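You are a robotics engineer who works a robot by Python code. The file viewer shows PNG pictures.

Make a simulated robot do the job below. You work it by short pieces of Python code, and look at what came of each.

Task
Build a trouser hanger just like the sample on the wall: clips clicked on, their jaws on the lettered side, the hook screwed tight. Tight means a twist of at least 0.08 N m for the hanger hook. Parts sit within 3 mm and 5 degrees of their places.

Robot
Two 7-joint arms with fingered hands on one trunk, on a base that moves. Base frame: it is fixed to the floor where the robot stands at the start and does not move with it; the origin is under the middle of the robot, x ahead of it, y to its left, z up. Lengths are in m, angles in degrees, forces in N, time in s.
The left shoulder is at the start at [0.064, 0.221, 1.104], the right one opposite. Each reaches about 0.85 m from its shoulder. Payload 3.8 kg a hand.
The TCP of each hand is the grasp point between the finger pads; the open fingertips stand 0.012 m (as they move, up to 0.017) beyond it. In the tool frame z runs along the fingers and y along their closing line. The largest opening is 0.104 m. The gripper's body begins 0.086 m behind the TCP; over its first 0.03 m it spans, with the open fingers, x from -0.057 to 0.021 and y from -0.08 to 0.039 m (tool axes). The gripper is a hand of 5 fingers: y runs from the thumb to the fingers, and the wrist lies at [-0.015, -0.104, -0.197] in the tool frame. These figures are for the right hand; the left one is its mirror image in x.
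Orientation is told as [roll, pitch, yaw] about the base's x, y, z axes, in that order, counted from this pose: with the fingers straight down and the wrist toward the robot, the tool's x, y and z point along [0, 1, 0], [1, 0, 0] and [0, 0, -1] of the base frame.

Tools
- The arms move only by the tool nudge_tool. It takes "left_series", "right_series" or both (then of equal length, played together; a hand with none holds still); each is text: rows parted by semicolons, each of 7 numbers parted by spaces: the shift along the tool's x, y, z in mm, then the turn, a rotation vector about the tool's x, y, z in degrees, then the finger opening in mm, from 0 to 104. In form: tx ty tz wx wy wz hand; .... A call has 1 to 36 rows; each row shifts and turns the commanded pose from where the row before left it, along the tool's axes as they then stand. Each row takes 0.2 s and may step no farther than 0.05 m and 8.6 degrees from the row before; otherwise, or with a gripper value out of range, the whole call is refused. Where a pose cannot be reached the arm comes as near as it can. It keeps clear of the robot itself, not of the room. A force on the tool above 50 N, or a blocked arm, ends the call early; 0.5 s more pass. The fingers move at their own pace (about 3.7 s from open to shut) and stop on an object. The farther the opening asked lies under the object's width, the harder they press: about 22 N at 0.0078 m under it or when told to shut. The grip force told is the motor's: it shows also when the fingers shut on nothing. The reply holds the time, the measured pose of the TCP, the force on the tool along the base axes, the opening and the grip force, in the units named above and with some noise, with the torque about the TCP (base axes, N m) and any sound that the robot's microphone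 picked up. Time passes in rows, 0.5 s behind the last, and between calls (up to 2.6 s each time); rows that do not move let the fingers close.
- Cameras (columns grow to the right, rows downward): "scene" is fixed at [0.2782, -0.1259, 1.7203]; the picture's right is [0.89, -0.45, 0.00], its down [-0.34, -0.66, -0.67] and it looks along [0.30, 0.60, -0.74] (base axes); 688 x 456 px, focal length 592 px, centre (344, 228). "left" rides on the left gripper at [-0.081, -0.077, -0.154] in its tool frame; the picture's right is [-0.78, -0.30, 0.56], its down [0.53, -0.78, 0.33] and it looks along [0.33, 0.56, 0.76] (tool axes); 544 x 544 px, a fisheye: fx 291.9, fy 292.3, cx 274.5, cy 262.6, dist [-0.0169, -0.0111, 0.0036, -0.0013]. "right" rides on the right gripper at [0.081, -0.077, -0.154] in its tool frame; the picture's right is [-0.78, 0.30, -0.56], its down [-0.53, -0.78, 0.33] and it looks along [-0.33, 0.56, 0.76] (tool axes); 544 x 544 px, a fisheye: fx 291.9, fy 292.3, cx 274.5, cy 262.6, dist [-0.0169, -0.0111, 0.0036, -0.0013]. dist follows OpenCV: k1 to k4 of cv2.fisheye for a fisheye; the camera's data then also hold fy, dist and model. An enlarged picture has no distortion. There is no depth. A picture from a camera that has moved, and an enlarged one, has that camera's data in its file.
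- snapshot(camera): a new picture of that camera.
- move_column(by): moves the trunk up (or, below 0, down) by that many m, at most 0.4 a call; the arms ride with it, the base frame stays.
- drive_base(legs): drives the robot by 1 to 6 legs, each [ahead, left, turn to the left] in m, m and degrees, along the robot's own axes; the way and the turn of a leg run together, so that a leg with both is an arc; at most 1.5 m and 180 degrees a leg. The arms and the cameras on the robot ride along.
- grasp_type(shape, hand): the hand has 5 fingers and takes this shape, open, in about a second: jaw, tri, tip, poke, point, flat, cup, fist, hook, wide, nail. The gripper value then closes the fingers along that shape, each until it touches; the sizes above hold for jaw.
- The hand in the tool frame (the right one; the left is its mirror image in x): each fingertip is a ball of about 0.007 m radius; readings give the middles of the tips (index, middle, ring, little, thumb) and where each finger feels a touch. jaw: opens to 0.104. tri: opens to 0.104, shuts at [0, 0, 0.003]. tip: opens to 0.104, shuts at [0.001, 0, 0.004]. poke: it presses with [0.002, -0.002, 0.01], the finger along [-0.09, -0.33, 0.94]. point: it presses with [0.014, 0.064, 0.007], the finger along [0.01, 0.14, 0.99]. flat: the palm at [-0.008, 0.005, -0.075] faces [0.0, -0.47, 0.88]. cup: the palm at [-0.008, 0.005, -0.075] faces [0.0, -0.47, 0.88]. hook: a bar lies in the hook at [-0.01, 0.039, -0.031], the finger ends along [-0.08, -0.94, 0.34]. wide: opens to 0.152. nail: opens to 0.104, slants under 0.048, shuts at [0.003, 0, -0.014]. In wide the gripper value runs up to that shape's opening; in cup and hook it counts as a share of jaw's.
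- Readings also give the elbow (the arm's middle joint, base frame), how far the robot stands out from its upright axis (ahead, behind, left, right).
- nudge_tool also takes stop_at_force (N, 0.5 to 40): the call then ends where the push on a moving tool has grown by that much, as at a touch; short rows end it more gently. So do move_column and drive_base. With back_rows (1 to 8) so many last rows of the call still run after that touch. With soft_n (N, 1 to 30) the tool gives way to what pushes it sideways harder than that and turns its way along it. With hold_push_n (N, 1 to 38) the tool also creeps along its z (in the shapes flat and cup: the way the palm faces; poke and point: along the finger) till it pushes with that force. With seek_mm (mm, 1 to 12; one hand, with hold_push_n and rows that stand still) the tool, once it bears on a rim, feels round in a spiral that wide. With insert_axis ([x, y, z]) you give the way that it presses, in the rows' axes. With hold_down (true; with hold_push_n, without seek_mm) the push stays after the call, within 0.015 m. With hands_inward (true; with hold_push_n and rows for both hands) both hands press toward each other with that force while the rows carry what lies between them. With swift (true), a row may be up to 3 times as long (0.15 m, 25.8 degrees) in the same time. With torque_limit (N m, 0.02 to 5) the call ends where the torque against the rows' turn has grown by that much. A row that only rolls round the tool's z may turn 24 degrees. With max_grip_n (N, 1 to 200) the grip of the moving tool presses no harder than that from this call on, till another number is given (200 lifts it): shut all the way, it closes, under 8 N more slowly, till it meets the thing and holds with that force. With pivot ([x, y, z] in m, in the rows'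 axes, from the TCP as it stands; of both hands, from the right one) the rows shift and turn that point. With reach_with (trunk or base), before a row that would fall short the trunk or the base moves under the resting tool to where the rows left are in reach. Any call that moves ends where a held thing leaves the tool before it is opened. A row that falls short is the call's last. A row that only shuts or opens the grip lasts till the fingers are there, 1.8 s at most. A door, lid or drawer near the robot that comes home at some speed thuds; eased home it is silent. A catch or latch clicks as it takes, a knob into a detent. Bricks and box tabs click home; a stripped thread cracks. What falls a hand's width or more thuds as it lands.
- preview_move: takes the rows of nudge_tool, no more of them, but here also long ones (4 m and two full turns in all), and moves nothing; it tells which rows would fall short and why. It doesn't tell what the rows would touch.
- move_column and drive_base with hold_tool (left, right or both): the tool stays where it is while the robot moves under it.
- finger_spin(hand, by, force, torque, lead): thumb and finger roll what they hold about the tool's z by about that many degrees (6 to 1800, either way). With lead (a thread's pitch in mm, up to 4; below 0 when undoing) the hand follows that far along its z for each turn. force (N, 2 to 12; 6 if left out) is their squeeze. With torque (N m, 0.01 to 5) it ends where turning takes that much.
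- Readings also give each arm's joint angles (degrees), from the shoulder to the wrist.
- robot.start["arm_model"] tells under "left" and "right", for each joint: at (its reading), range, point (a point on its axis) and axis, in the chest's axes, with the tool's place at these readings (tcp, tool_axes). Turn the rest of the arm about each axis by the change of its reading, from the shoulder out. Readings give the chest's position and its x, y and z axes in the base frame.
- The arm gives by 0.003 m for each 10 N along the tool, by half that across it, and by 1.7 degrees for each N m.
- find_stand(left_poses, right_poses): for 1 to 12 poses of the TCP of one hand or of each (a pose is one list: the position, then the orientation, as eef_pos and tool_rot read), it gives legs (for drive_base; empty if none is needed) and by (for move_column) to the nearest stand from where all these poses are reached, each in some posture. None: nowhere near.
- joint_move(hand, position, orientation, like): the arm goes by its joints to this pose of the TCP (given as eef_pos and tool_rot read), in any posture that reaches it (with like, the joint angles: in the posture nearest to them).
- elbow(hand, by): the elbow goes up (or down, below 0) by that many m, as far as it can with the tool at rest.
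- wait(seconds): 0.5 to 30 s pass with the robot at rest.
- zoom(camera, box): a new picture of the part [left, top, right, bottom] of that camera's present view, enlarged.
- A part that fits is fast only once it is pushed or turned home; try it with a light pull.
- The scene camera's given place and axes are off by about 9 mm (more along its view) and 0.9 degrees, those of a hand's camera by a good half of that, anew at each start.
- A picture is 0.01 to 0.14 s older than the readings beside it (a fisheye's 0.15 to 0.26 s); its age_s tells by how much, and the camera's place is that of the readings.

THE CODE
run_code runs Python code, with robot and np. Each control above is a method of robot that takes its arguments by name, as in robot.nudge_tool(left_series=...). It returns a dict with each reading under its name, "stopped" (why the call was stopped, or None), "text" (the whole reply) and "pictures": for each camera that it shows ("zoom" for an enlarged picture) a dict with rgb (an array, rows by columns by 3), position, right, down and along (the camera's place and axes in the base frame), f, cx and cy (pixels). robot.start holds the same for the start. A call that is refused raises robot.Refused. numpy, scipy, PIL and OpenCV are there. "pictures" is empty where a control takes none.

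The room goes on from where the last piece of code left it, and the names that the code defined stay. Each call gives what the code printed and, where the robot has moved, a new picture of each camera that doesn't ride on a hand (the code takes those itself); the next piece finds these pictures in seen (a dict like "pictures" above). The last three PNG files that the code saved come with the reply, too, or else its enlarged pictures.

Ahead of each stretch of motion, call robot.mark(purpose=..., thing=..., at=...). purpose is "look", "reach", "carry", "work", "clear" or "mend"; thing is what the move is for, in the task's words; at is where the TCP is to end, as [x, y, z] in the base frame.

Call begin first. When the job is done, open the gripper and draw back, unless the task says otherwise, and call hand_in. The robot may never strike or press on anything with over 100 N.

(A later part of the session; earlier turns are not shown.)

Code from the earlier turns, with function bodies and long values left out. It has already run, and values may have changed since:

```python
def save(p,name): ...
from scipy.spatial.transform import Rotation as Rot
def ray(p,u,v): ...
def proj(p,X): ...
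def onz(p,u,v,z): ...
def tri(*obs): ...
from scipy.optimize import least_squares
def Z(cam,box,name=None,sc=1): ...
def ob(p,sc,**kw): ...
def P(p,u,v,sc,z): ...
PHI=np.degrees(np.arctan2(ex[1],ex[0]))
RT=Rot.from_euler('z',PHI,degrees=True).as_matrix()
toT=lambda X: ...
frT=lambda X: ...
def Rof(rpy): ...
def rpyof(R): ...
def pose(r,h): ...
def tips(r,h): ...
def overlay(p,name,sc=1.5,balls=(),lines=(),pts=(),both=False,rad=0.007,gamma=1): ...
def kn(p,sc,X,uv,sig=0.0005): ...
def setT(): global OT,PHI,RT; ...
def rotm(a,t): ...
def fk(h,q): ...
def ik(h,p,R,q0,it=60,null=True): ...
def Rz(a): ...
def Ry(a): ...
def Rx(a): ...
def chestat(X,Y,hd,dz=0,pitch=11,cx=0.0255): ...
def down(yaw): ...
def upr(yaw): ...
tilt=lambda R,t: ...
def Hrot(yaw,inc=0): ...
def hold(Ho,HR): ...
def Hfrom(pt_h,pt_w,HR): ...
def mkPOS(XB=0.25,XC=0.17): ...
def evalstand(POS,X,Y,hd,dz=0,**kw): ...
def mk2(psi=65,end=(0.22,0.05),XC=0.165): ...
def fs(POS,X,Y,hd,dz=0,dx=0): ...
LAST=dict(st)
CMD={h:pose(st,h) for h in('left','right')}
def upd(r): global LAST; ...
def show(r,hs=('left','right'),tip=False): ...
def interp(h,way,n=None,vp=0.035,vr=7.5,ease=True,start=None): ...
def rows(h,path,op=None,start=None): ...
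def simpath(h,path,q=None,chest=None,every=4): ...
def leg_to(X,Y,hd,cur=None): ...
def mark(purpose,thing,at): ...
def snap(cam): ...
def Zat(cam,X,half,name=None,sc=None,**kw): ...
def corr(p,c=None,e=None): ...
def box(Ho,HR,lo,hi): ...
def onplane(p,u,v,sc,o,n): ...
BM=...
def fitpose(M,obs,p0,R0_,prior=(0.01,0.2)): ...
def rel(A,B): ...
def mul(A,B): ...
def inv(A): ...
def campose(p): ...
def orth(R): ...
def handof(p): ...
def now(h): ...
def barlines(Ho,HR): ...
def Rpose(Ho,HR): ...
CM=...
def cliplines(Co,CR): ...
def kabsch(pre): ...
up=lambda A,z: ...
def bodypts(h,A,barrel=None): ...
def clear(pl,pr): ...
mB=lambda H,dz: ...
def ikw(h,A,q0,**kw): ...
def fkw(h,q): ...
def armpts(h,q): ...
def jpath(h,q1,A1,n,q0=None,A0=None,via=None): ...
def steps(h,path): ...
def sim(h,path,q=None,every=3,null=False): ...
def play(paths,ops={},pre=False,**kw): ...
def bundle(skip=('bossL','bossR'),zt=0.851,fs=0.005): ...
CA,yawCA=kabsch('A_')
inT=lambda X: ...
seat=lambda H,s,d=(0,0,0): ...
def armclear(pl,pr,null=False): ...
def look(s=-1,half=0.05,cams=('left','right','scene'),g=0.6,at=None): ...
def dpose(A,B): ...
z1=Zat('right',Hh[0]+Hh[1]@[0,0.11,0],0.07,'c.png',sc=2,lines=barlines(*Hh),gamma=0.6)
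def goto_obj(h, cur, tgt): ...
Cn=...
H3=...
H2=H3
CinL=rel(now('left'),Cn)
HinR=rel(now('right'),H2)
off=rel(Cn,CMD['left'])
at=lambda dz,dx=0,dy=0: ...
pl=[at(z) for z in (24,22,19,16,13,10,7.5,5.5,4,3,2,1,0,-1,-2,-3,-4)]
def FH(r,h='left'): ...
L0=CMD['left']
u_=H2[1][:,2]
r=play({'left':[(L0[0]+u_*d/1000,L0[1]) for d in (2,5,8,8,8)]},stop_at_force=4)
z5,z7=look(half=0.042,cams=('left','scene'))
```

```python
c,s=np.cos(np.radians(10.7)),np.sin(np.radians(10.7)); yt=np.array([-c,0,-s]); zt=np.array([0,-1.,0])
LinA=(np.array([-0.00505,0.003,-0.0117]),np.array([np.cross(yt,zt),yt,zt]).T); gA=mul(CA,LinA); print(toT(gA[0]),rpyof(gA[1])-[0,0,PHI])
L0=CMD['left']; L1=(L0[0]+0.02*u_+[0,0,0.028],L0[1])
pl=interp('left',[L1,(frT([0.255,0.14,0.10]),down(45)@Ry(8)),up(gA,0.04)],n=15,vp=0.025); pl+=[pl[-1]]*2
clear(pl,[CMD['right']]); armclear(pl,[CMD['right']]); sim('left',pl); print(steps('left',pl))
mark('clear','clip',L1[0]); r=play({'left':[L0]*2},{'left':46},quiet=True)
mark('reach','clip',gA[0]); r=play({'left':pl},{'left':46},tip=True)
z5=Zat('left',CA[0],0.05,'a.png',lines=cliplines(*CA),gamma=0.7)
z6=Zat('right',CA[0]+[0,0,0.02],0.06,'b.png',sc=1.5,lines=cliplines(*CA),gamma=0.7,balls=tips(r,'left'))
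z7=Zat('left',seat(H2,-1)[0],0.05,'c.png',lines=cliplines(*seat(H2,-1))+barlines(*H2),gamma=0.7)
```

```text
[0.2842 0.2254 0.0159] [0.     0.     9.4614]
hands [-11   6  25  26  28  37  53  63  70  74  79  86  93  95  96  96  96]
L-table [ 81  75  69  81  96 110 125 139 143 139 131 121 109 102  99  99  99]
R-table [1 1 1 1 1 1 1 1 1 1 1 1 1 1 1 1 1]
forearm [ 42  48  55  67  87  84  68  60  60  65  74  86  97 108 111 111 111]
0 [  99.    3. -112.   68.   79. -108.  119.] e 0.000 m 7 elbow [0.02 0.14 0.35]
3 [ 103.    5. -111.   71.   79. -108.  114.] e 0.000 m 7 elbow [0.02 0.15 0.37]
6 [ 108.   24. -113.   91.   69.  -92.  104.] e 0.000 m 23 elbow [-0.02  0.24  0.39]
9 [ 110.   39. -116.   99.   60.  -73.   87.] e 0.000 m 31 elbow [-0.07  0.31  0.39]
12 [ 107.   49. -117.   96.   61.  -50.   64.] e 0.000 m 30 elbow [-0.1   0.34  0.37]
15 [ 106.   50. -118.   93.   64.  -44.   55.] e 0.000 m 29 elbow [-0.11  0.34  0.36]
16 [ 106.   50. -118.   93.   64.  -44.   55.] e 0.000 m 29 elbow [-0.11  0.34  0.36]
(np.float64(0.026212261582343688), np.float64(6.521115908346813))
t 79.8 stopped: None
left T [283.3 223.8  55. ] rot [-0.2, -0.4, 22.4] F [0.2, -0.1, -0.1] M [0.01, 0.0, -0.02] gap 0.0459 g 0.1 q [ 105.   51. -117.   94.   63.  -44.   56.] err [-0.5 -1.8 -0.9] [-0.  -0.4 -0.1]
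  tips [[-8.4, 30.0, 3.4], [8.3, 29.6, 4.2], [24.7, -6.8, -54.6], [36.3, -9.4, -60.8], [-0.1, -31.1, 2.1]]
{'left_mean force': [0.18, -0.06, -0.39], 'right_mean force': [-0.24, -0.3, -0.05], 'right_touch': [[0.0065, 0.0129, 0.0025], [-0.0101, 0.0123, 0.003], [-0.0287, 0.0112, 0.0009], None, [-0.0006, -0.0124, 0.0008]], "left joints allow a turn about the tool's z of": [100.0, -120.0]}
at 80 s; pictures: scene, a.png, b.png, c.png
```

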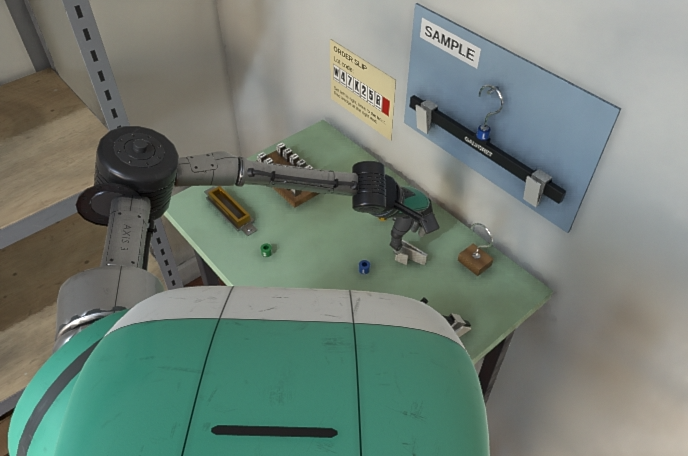

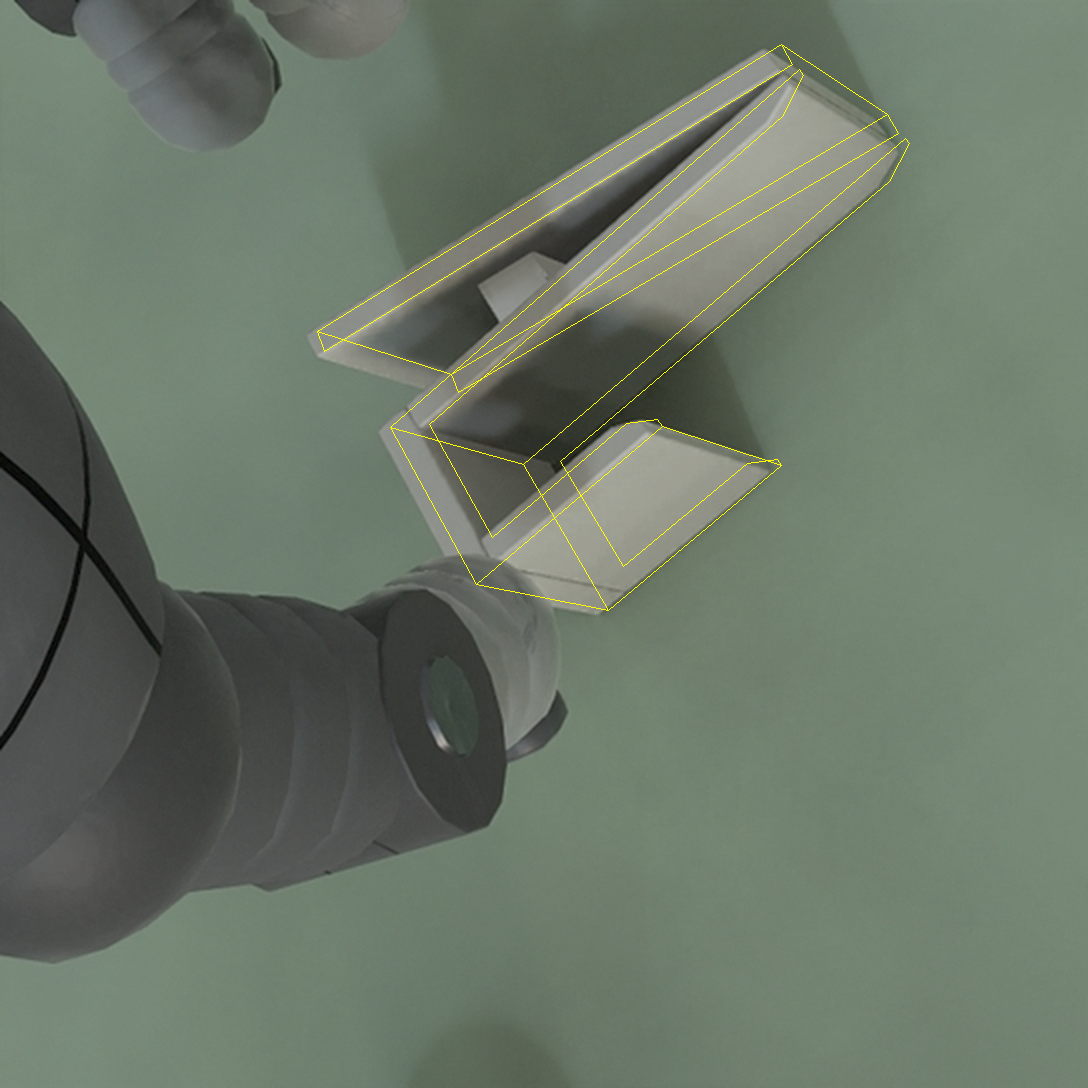

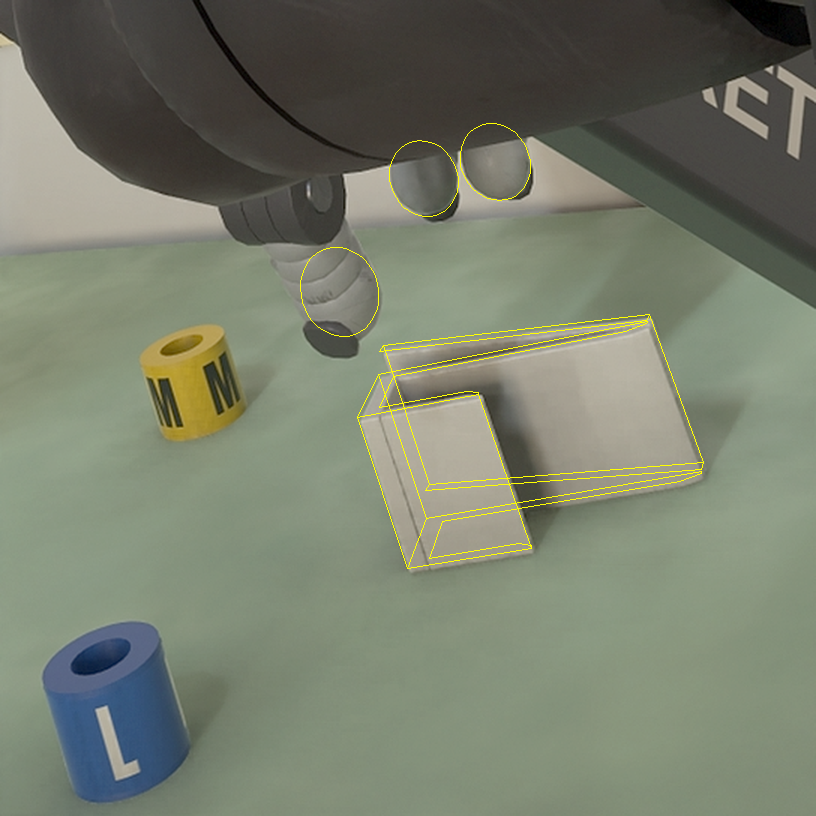

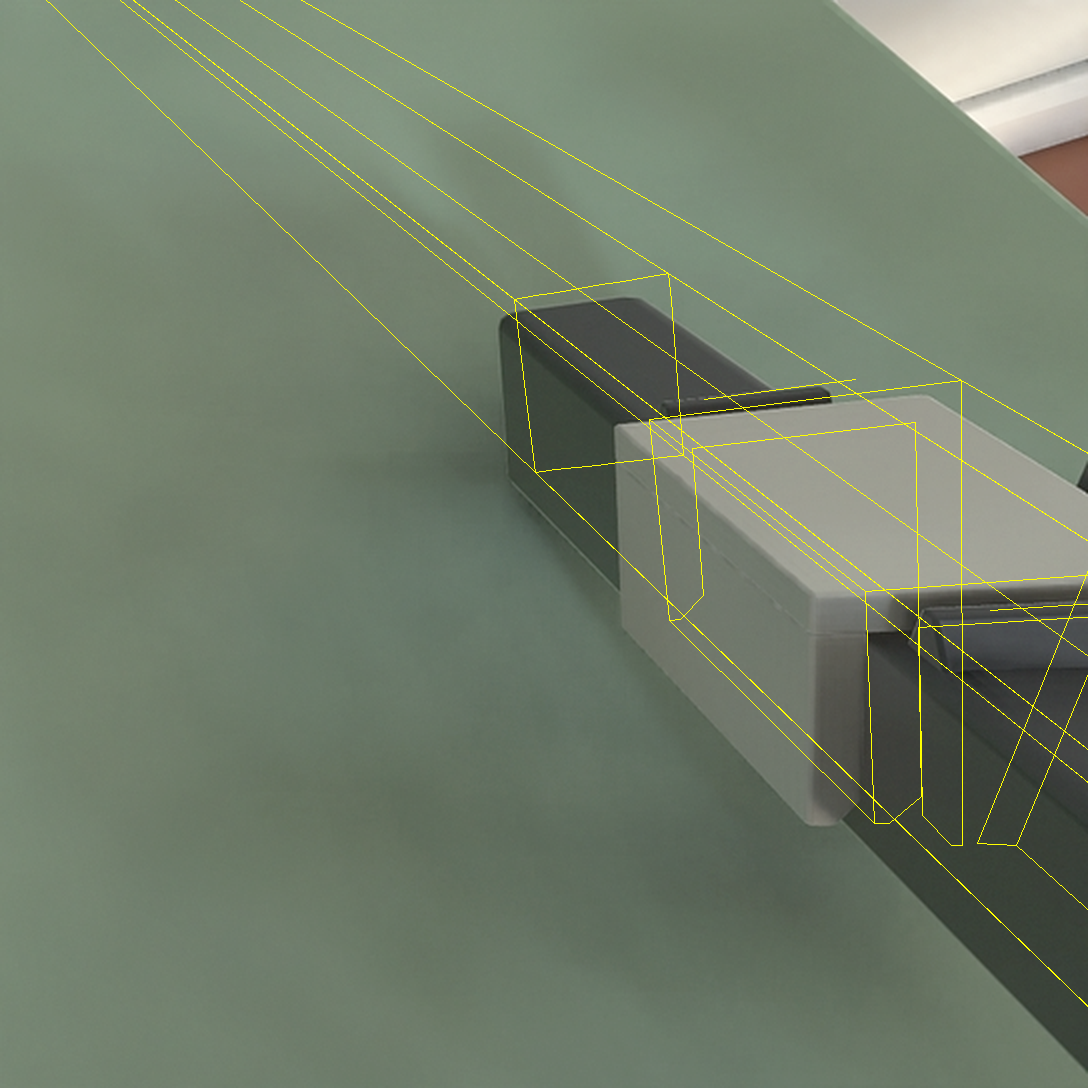

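```python
CMD['left']=now('left')
pl=interp('left',[gA],n=5)+[gA]*4
r=play({'left':pl},{'left':[46,46,46,44,40,36,16,16,16]},tip=True)
CinL=rel(now('left'),CA)
mark('carry','clip',up(gA,0.06)[0])
pl=interp('left',[up(gA,0.05)],n=5); pl+=[pl[-1]]*2
r=play({'left':pl},tip=True)
Cn=mul(now('left'),CinL)
z5=Zat('left',Cn[0]+Cn[1]@[0,0,-0.02],0.045,'a.png',lines=cliplines(*Cn),gamma=0.7)
z7=Zat('scene',Cn[0]+Cn[1]@[0,0,-0.02],0.045,'c.png',lines=cliplines(*Cn),gamma=0.7)
LinC=inv(CinL)
for yaw,inc,c in [(78,44,(0.17,0.09,0.235)),(65,35,(0.17,0.09,0.21)),(70,50,(0.17,0.09,0.25)),(85,40,(0.16,0.06,0.22)),(60,45,(0.18,0.08,0.22))]:
    HA=Hrot(yaw,inc); HoA=Hfrom([0,0.1253,0.012],frT(c),HA); LA=mul(seat((HoA,HA),1,(0,0,0.06)),LinC)
    p_=interp('left',[LA],n=24); ql=sim('left',p_,every=0); ql2=ikw('left',mul(seat((HoA,HA),1),LinC),ql,null=False)[0]; qr=sim('right',interp('right',[Rpose(HoA,HA)]),every=0)
    print(yaw,inc,c,'end',np.round(toT(HoA+HA@[0,-0.17,-0.012]),3),np.round(ql),np.round(ql2),np.round(qr),steps('left',p_))
```

```text
t 83.3 stopped: None
left T [283.4 225.2  12.3] rot [-0.2, -0.2, 22.5] F [-0.7, 0.2, 0.2] M [0.01, 0.0, 0.01] gap 0.0241 g 21.8 q [ 101.   49. -119.   91.   58.  -39.   60.] err [-0.7 -0.4 -3.6] [-0.1 -0.3 -0. ]
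  tips [[-7.9, 19.0, 3.4], [8.6, 19.6, 3.3], [24.4, -6.6, -62.4], [35.6, -6.8, -68.6], [-0.5, -19.0, 2.1]]
{'left_mean force': [-0.02, -0.1, -0.02], 'left_touch': [[-0.0078, 0.0147, 0.0029], [0.0094, 0.0152, 0.0031], None, None, [0.0, -0.0132, 0.0021]], 'right_mean force': [-0.07, -0.06, -0.44], 'right_touch': [[0.0061, 0.0118, 0.0025], [-0.0106, 0.0117, 0.0026], [-0.0275, 0.011, 0.0005], None, [0.0003, -0.012, 0.0024]], "left joints allow a turn about the tool's z of": [20.0, -120.0]}
t 84.8 stopped: None
left T [282.8 226.1  62.6] rot [-0.1, 0.1, 22.7] F [-0.8, -0.2, -1.0] M [-0.01, -0.02, -0.04] gap 0.024 g 21.9 q [ 106.   52. -117.   94.   64.  -45.   55.] err [-1.5  0.4 -3.3] [-0.1  0.1  0.2]
  tips [[-7.9, 19.0, 3.4], [8.6, 19.6, 3.3], [25.2, -4.8, -64.9], [37.2, -4.5, -70.3], [-0.5, -19.0, 2.1]]
{'left_mean force': [0.23, 0.03, -0.52], 'left_touch': [[-0.0082, 0.0144, 0.0026], [0.0084, 0.0158, 0.0028], None, None, [0.0011, -0.0136, 0.0019]], 'right_mean force': [-0.2, 0.08, -0.46], 'right_touch': [[0.0071, 0.0128, 0.0033], [-0.0099, 0.0124, 0.002], [-0.0284, 0.0098, 0.0004], None, [-0.0009, -0.0122, 0.0019]], "left joints allow a turn about the tool's z of": [100.0, -120.0]}
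78 44 (0.17, 0.09, 0.235) end [0.361 0.049 0.013] [ 118.   63. -100.  111.  129.  -51. -101.] [ 115.   72. -103.  122.  125.  -48. -102.] [ 45.  28. -76. 100.  81.  45.   5.] (np.float64(0.013126522962700065), np.float64(6.3122199259720375))
65 35 (0.17, 0.09, 0.21) end [ 0.377 -0.006  0.021] [ 112.   67. -100.  112.  140.  -50. -127.] [ 108.   74. -103.  118.  138.  -48. -133.] [ 40.  24. -75.  97.  78.  53.  -9.] (np.float64(0.012657464471551742), np.float64(6.973597855153909))
70 50 (0.17, 0.09, 0.25) end [0.331 0.031 0.008] [ 113.   57.  -93.  102.  134.  -64. -106.] [ 111.   67.  -95.  113.  132.  -61. -107.] [ 38.  24. -71. 106.  93.  48. -12.] (np.float64(0.013693430214947887), np.float64(6.620527002452918))
85 40 (0.16, 0.06, 0.22) end [0.37  0.042 0.012] [ 126.   64. -111.  123.  117.  -37.  -86.] [ 125.   72. -116.  132.  108.  -33.  -83.] [ 49.  34. -81.  99.  70.  48.  21.] (np.float64(0.0136075291374299), np.float64(6.0503769789982496))
60 45 (0.18, 0.08, 0.22) end [ 0.346 -0.016 -0.006] [ 107.   56.  -92.  100.  137.  -64. -121.] [ 104.   65.  -94.  109.  136.  -62. -124.] [ 35.  22. -71. 101.  86.  56. -16.] (np.float64(0.013056509741392943), np.float64(7.114806869923881))
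at 85 s; pictures: scene, a.png, c.png
```

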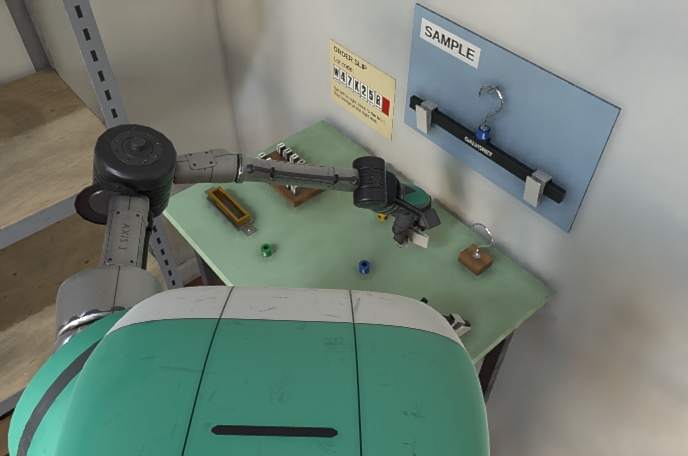

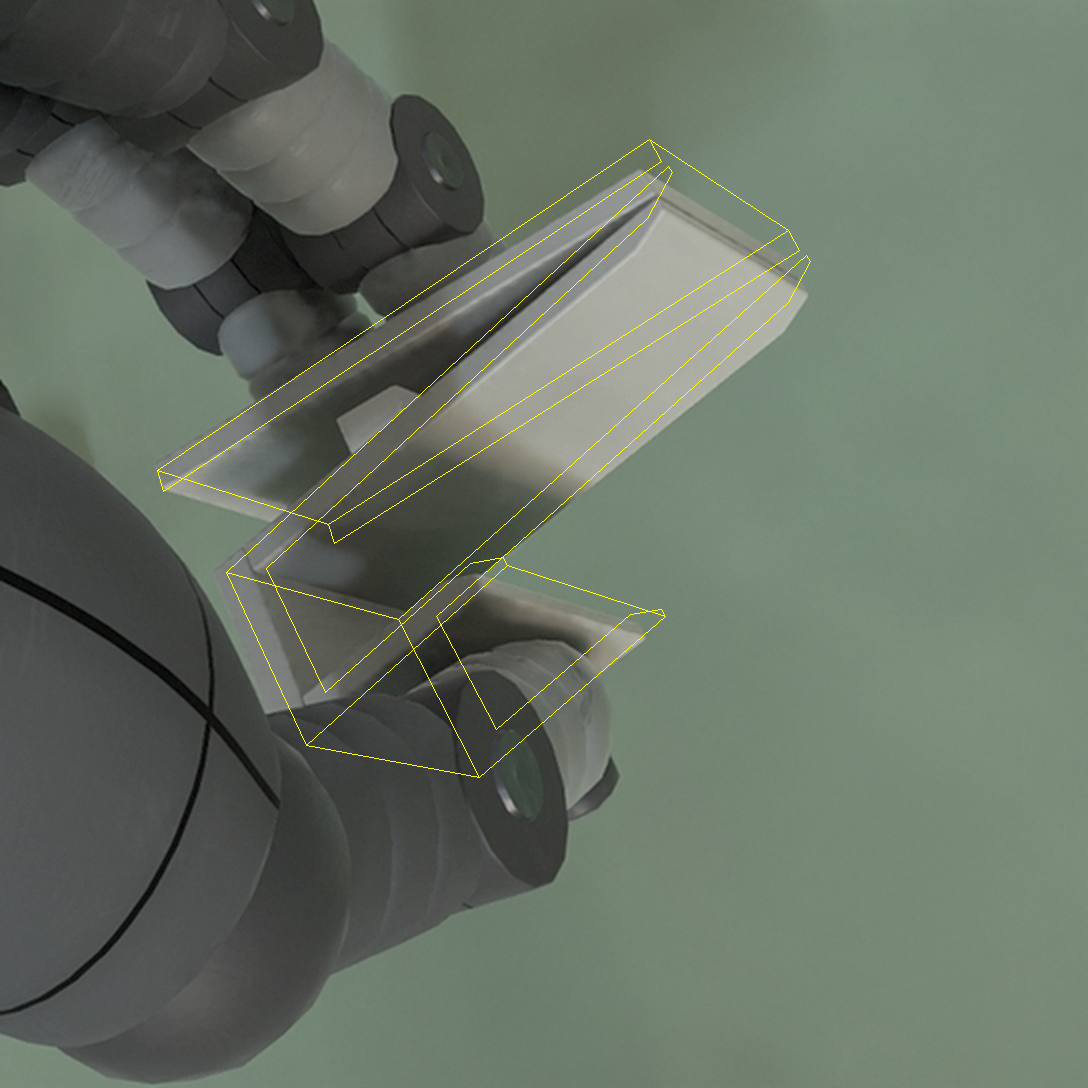

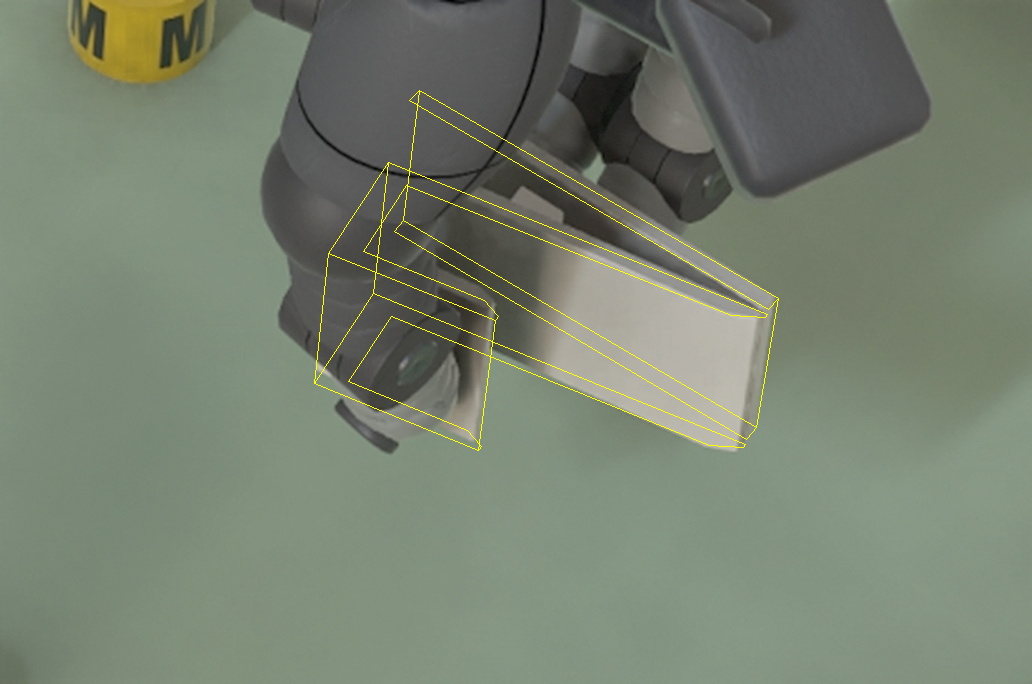

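```python
CM.update(lpt=(-8.4,12.9,-50.3),lptb=(-8.4,-12.9,-50.3),inf=(-6.65,12.9,0),inb=(6.65,12.9,0))
Cn=fitpose(CM,[(z5,2,dict(lev=(154,467),levi=(160,489),jaw=(640,170),lptb=(808,295),uf=(214,571),inb=(303,701),st=(488,578),stb=(645,637))),(z7,1.5,dict(jaw=(772,294),lptb=(736,450),st=(494,310),stb=(478,447)))],*Cn,prior=(0.01,0.06))
print(dpose(mul(now('left'),CinL),Cn)); CinL=rel(now('left'),Cn); LinC=inv(CinL)
CMD['left']=(CMD['left'][0]+[-0.001,0,-0.0025],CMD['left'][1])
HA=Hrot(78,41); HoA=Hfrom([0,0.1253,0.012],frT([0.16,0.085,0.24]),HA); RA=Rpose(HoA,HA); LA=mul(seat((HoA,HA),1,(0,0.004,0.066)),LinC)
p_=interp('left',[LA],n=24); pl=[(a[0]+RT@[0.012,0.035,0.02]*4*e*(1-e),a[1]) for a,e in zip(p_,np.linspace(0,1,25)[1:])]; pl+=[pl[-1]]*4
pr=[CMD['right']]*7+interp('right',[(CMD['right'][0]+RT@[0.015,0,0.014],CMD['right'][1]),RA],n=17)
clear(pl,pr); armclear(pl,pr); sim('left',pl); pv=play({'left':pl,'right':pr},pre=True); print(toT(HoA+HA@[0,-0.17,-0.012]),toT(HoA+HA@[0,-0.17,0.012]))
print([dpose(seat(mul(b,HinR),1),mul(a,CinL))[0].tolist() for a,b in list(zip(pl,pr))[14:]])
```

```text
resid mm [-0.2  0.2 -0.3  0.1  0.5 -1.4  0.6 -1.3 -0.1  0.3  0.  -0.1 -0.3 -0.2
  0.7 -0.4 -0.3  0.5 -0.4  0.3 -1.  -0.2 -1.3 -0.3]
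(array([0.5, 1.4, 0.9]), array([ 0.8, -2.2,  2.1]))
hands [101 100  95  87  81  75  71  67  60  52  46  46  49  55  63  72  65  56
  51  48  42  37  35  31  31  31  31  31]
L-table [111 118 128 134 139 145 151 157 163 170 176 183 190 197 204 211 218 224
 231 238 244 249 253 256 256 256 256 256]
R-table [ 1  1  1  1  1  1  1  3  6 12 16 17 19 21 22 23 25 26 27 28 29 29 30 30
 30 30 30 30]
forearm [119 123 125 125 126 127 126 125 122 118 116 116 117 119 121 124 127 131
 134 138 142 143 143 139 139 139 139 139]
0 [ 106.   52. -117.   93.   65.  -44.   53.] e 0.000 m 30 elbow [-0.11  0.34  0.36]
3 [ 110.   56. -117.   98.   65.  -41.   41.] e 0.000 m 30 elbow [-0.13  0.35  0.37]
6 [ 114.   61. -117.  105.   68.  -35.   22.] e 0.000 m 30 elbow [-0.16  0.37  0.38]
9 [ 118.   66. -117.  109.   79.  -30.   -4.] e 0.000 m 30 elbow [-0.18  0.37  0.38]
12 [ 119.   69. -114.  112.   96.  -30.  -35.] e 0.000 m 32 elbow [-0.2   0.38  0.38]
15 [ 118.   71. -108.  114.  113.  -34.  -64.] e 0.000 m 30 elbow [-0.21  0.38  0.38]
18 [ 117.   70. -102.  114.  124.  -41.  -86.] e 0.000 m 30 elbow [-0.2   0.38  0.38]
21 [ 116.   68.  -98.  114.  130.  -48. -101.] e 0.000 m 30 elbow [-0.19  0.38  0.38]
24 [ 116.   67.  -98.  115.  130.  -48. -102.] e 0.000 m 29 elbow [-0.19  0.37  0.39]
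27 [ 116.   67.  -98.  115.  130.  -48. -102.] e 0.000 m 29 elbow [-0.19  0.37  0.39]
28 rows: every row is in reach
left fingertips at the last pose, as now bent (base frame): [[0.656, 0.273, 1.124], [0.667, 0.27, 1.137], [0.628, 0.294, 1.195], [0.631, 0.293, 1.208], [0.665, 0.309, 1.134]]
right fingertips at the last pose, as now bent (base frame): [[0.655, 0.294, 1.073], [0.669, 0.295, 1.062], [0.681, 0.294, 1.05], [0.693, 0.282, 1.04], [0.64, 0.295, 1.042]]
[0.3626 0.0419 0.0282] [0.378  0.0387 0.0463]
[[107.9, -98.3, 81.5], [96.1, -84.7, 81.4], [83.8, -70.8, 81.1], [70.8, -56.8, 80.6], [57.1, -42.5, 79.7], [42.9, -28.1, 78.5], [29.0, -14.2, 76.3], [17.0, -3.2, 72.7], [7.3, 3.0, 69.2], [0.0, 4.0, 66.0]]
at 85 s; pictures: scene
```

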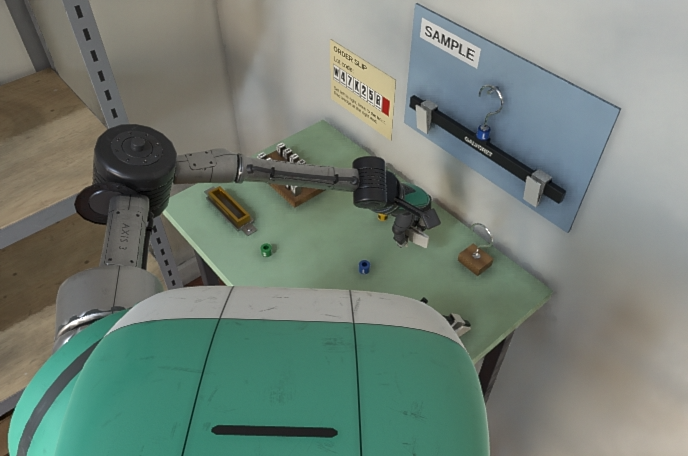

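```python
mark('carry','clip',LA[0])
r=play({'left':pl,'right':pr})
z5,z6,z7=look(1,half=0.06)
```

```text
t 90.5 stopped: None
left T [194.1  71.1 282.4] rot [49.3, 4.9, -96.2] F [-0.1, -0.3, -0.4] M [-0.03, 0.02, 0.02] gap 0.0234 g 21.9 q [ 115.   67.  -96.  115.  130.  -48. -102.] err [ 2.5 -0.2  0.3] [-0.1  0.3  0.1]
right T [183.2  74.8 203.2] rot [97.4, -52.2, -4.8] F [0.3, 0.2, -1.3] M [-0.01, 0.06, 0.0] gap 0.0194 g 20.3 q [ 44.  30. -76. 103.  80.  45.   3.] err [-0.4 -1.8  0.3] [-0.2 -0.  -0.3]
{'left_mean force': [-0.1, -0.02, -0.22], 'left_touch': [[-0.0095, 0.0129, 0.0026], [0.0086, 0.0152, 0.0034], None, None, [0.0007, -0.0143, 0.0032]], 'right_mean force': [-0.02, -0.01, -0.86], 'right_touch': [[0.0065, 0.0135, 0.0033], [-0.0109, 0.0115, 0.0026], [-0.0261, 0.0102, 0.0007], None, [-0.0004, -0.0126, 0.003]], "left joints allow a turn about the tool's z of": [190.0, -50.0], "right joints allow a turn about the tool's z of": [70.0, -360.0]}
at 91 s; pictures: scene, a.png, b.png, c.png
```

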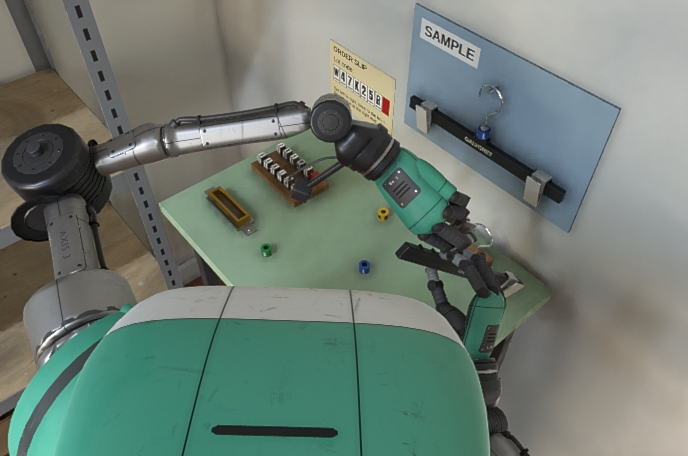

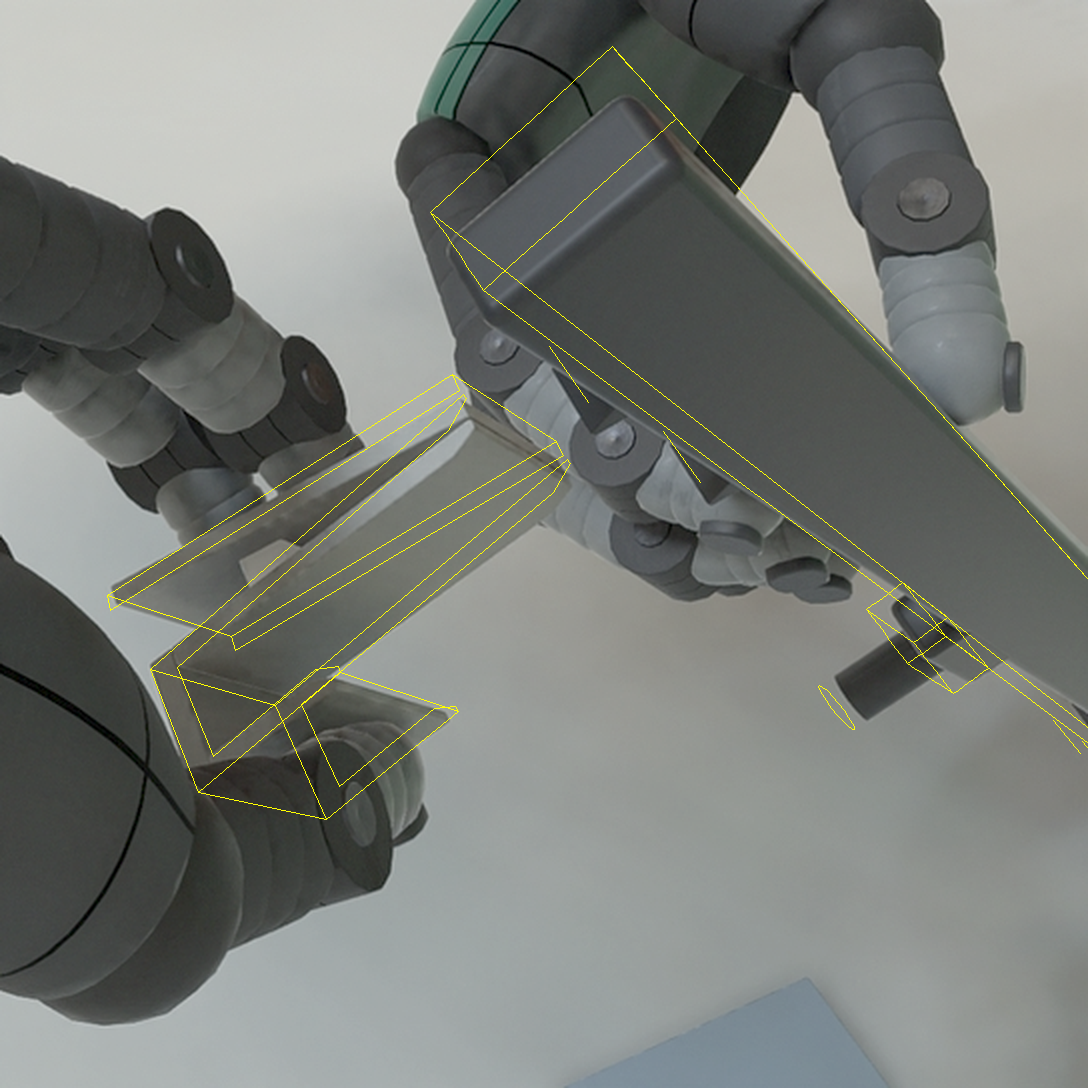

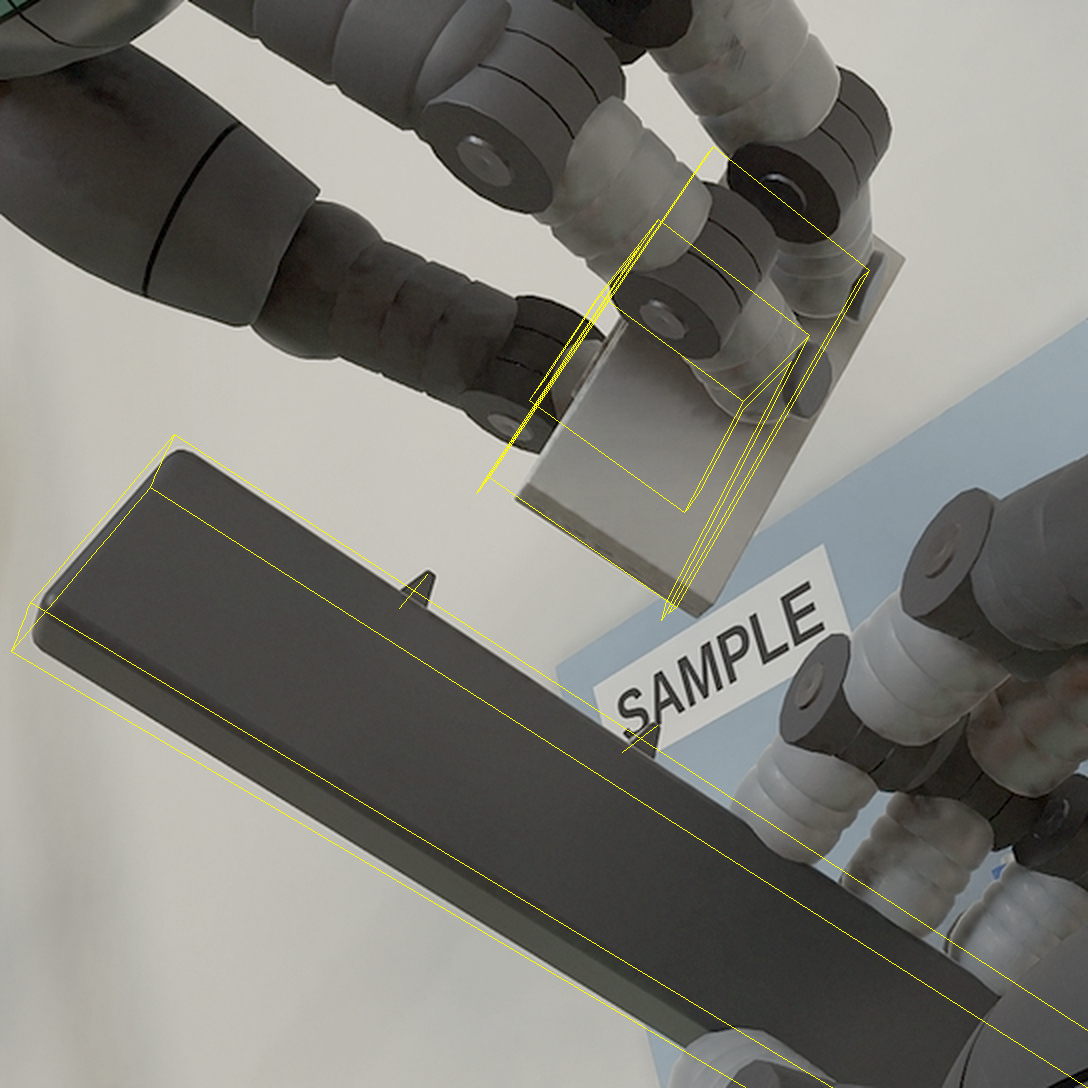

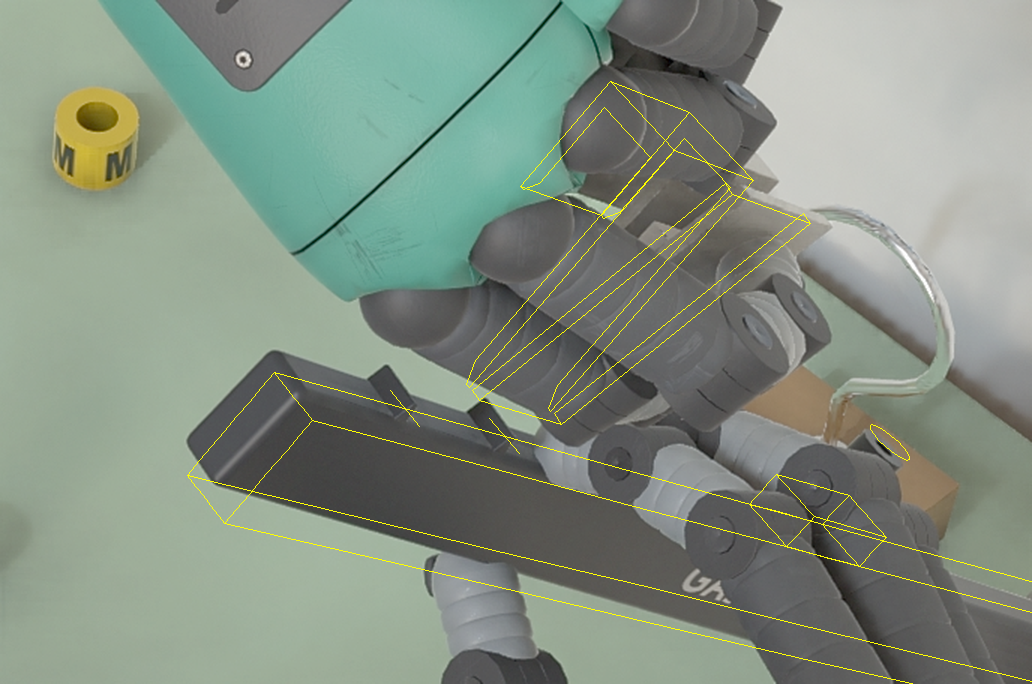

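```python
def fit2(objs,camsig=0.002):
    # objs: list of (model, obs, pose0, prior)
    cams=sorted({p['cam'] for M,obs,_,_ in objs for p,_,_ in obs}); n=len(objs)
    O=[[(corr(p),np.array(M[k] if isinstance(k,str) else k)/1000,np.array(uv)/sc,k,cams.index(p['cam'])) for p,sc,d in obs for k,uv in d.items()] for M,obs,_,_ in objs]
    def res(x,pri=True):
        r=[];pr_=[]
        for i,(M,obs,A,prior) in enumerate(objs):
            y=x[6*i:6*i+6]; R=Rot.from_rotvec(y[3:]).as_matrix()@A[1]
            for q,m,uv,k,ci in O[i]:
                X=A[0]+y[:3]+R@m-x[6*n+3*ci:6*n+3*ci+3]; w=0.5 if str(k).startswith('bar') else 1
                r+=list(w*(proj(q,X)-uv)/q['f']*((X-q['position'])@q['along'])*1000/0.4)
            pr_+=list(y[:3]/prior[0])+list(y[3:]/prior[1])
        return np.r_[r,pr_,x[6*n:]/camsig] if pri else np.array(r)
    s=least_squares(res,np.zeros(6*n+3*len(cams)),x_scale=0.001,loss='soft_l1',f_scale=2); print('resid',np.round(res(s.x,False)*0.4,1),dict(zip(cams,np.round(s.x[6*n:].reshape(-1,3)*1000,1).tolist())))
    return [(A[0]+s.x[6*i:6*i+3],Rot.from_rotvec(s.x[6*i+3:6*i+6]).as_matrix()@A[1]) for i,(_,_,A,_) in enumerate(objs)]
for k in list(BM):
    if k.startswith('bar'): v=BM[k]; BM[k]=(np.sign(v[0])*5.0,np.sign(v[1])*168.8,np.sign(v[2])*11.2)
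Cn,H2=fit2([(CM,[(z5,2,dict(lev=(109,588),jaw=(458,379),lptb=(573,479),uf=(148,664),inb=(213,760),st=(334,678),stb=(451,717))),(z6,2,dict(lpt=(515,499),jaw=(524,485),jawb=(713,607),lptb=(701,618),levb=(906,259))),(z7,1.5,dict(levb=(830,226),ufb=(778,181)))],mul(now('left'),CinL),(0.01,0.05)),
 (BM,[(z5,2,dict(ribL1k=(598,432),ribL2k=(711,503),barLb=(627,95),barLbb=(676,150),barLt=(453,245),barLtk=(495,318),spig=(850,699))),(z6,2,dict(ribL1=(433,570),ribL2=(659,724),barLt=(178,447),barLbb=(31,643))),(z7,1.5,dict(ribL1k=(387,366),ribL1=(416,402),ribL2k=(486,399),ribL2=(516,435),barLtk=(274,350),barLbb=(187,441),barLb=(215,483),spig=(888,444)))],mul(now('right'),HinR),(0.01,0.05))])
print('clip vs seat',dpose(seat(H2,1),Cn),'bar in hand change',dpose(mul(now('right'),HinR),H2),'clip change',dpose(mul(now('left'),CinL),Cn))
print('R tips in H',np.round([rel(H2,(t,np.eye(3)))[0]*1000 for t in tips(LAST,'right')],1))
```

```text
resid [-0.2  0.   0.4  0.9  0.2 -0.5  0.   0.2 -0.6 -0.4  0.5 -0.   0.2 -0.2
 -0.1 -0.3  0.2 -0.4  0.1  0.1 -0.3  0.2 -0.  -0.   0.3 -0.1 -0.2 -0.2
 -0.2 -0.2  0.1 -0.3 -0.1 -0.1  0.2  0.4 -0.2  0.2 -0.   0.1 -0.3  0.4
 -0.2  0.3 -0.1  0.1  0.4  0.   0.3 -0.1  0.  -0.1 -0.2 -0.1 -0.   0.1
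 -0.4  0.1  0.1 -0.1  0.3  0.1  0.4 -0.  -0.   0.3] {'left': [1.8, -1.4, -0.2], 'right': [-0.8, 2.0, 0.8], 'scene': [-0.9, -0.3, -0.6]}
clip vs seat (array([-1.5,  1.7, 65.9]), array([-1.9, -0.9,  0.8])) bar in hand change (array([ 0.4,  1.3, -2. ]), array([ 1.4, -1.3, -1.3])) clip change (array([-2.3, -1.8,  1.8]), array([-0.8, -2.5, -0.7]))
R tips in H [[ -2.7  87.8  15.5]
 [ -1.9  69.7  16.7]
 [ -2.3  54.1  16.7]
 [-13.5  36.8  18.4]
 [ -1.1  78.5 -16.8]]
at 91 s; pictures: none, as the robot has not moved
```

```python
CinL=rel(now('left'),Cn); HinR=rel(now('right'),H2); RinH=inv(HinR)
off=rel(Cn,CMD['left']); at=lambda dz,dx=0,dy=0,rx=0: mul(mul(seat(H2,1,(dx/1000,dy/1000,dz/1000)),(np.zeros(3),Rx(rx))),off)
pl=interp('left',[at(48,-1.5),at(25,-0.2)],n=9); pl+=[pl[-1]]*2
r=play({'left':pl},stop_at_force=3)
z5,z6=look(1,half=0.05,cams=('left','right'))
```

```text
t 93.0 stopped: None
left T [167.2  78.5 252.9] rot [47.7, 3.3, -96.4] F [-0.2, -0.2, -0.3] M [-0.01, 0.0, 0.0] gap 0.0234 g 21.5 q [ 113.   72.  -99.  120.  130.  -47. -103.] err [ 1.3 -0.6  1.7] [-0.4  0.1 -0. ]
{'left_mean force': [0.0, -0.28, -0.86], 'left_touch': [[-0.0087, 0.014, 0.0033], [0.0092, 0.0144, 0.0027], None, None, [0.0013, -0.0137, 0.0029]], 'right_mean force': [0.13, -0.23, -0.42], 'right_touch': [[0.0074, 0.013, 0.0028], [-0.0108, 0.0108, 0.0027], [-0.0256, 0.0103, 0.0009], None, [0.0002, -0.0117, 0.0033]], "left joints allow a turn about the tool's z of": [180.0, -50.0]}
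at 93 s; pictures: scene, a.png, b.png
```

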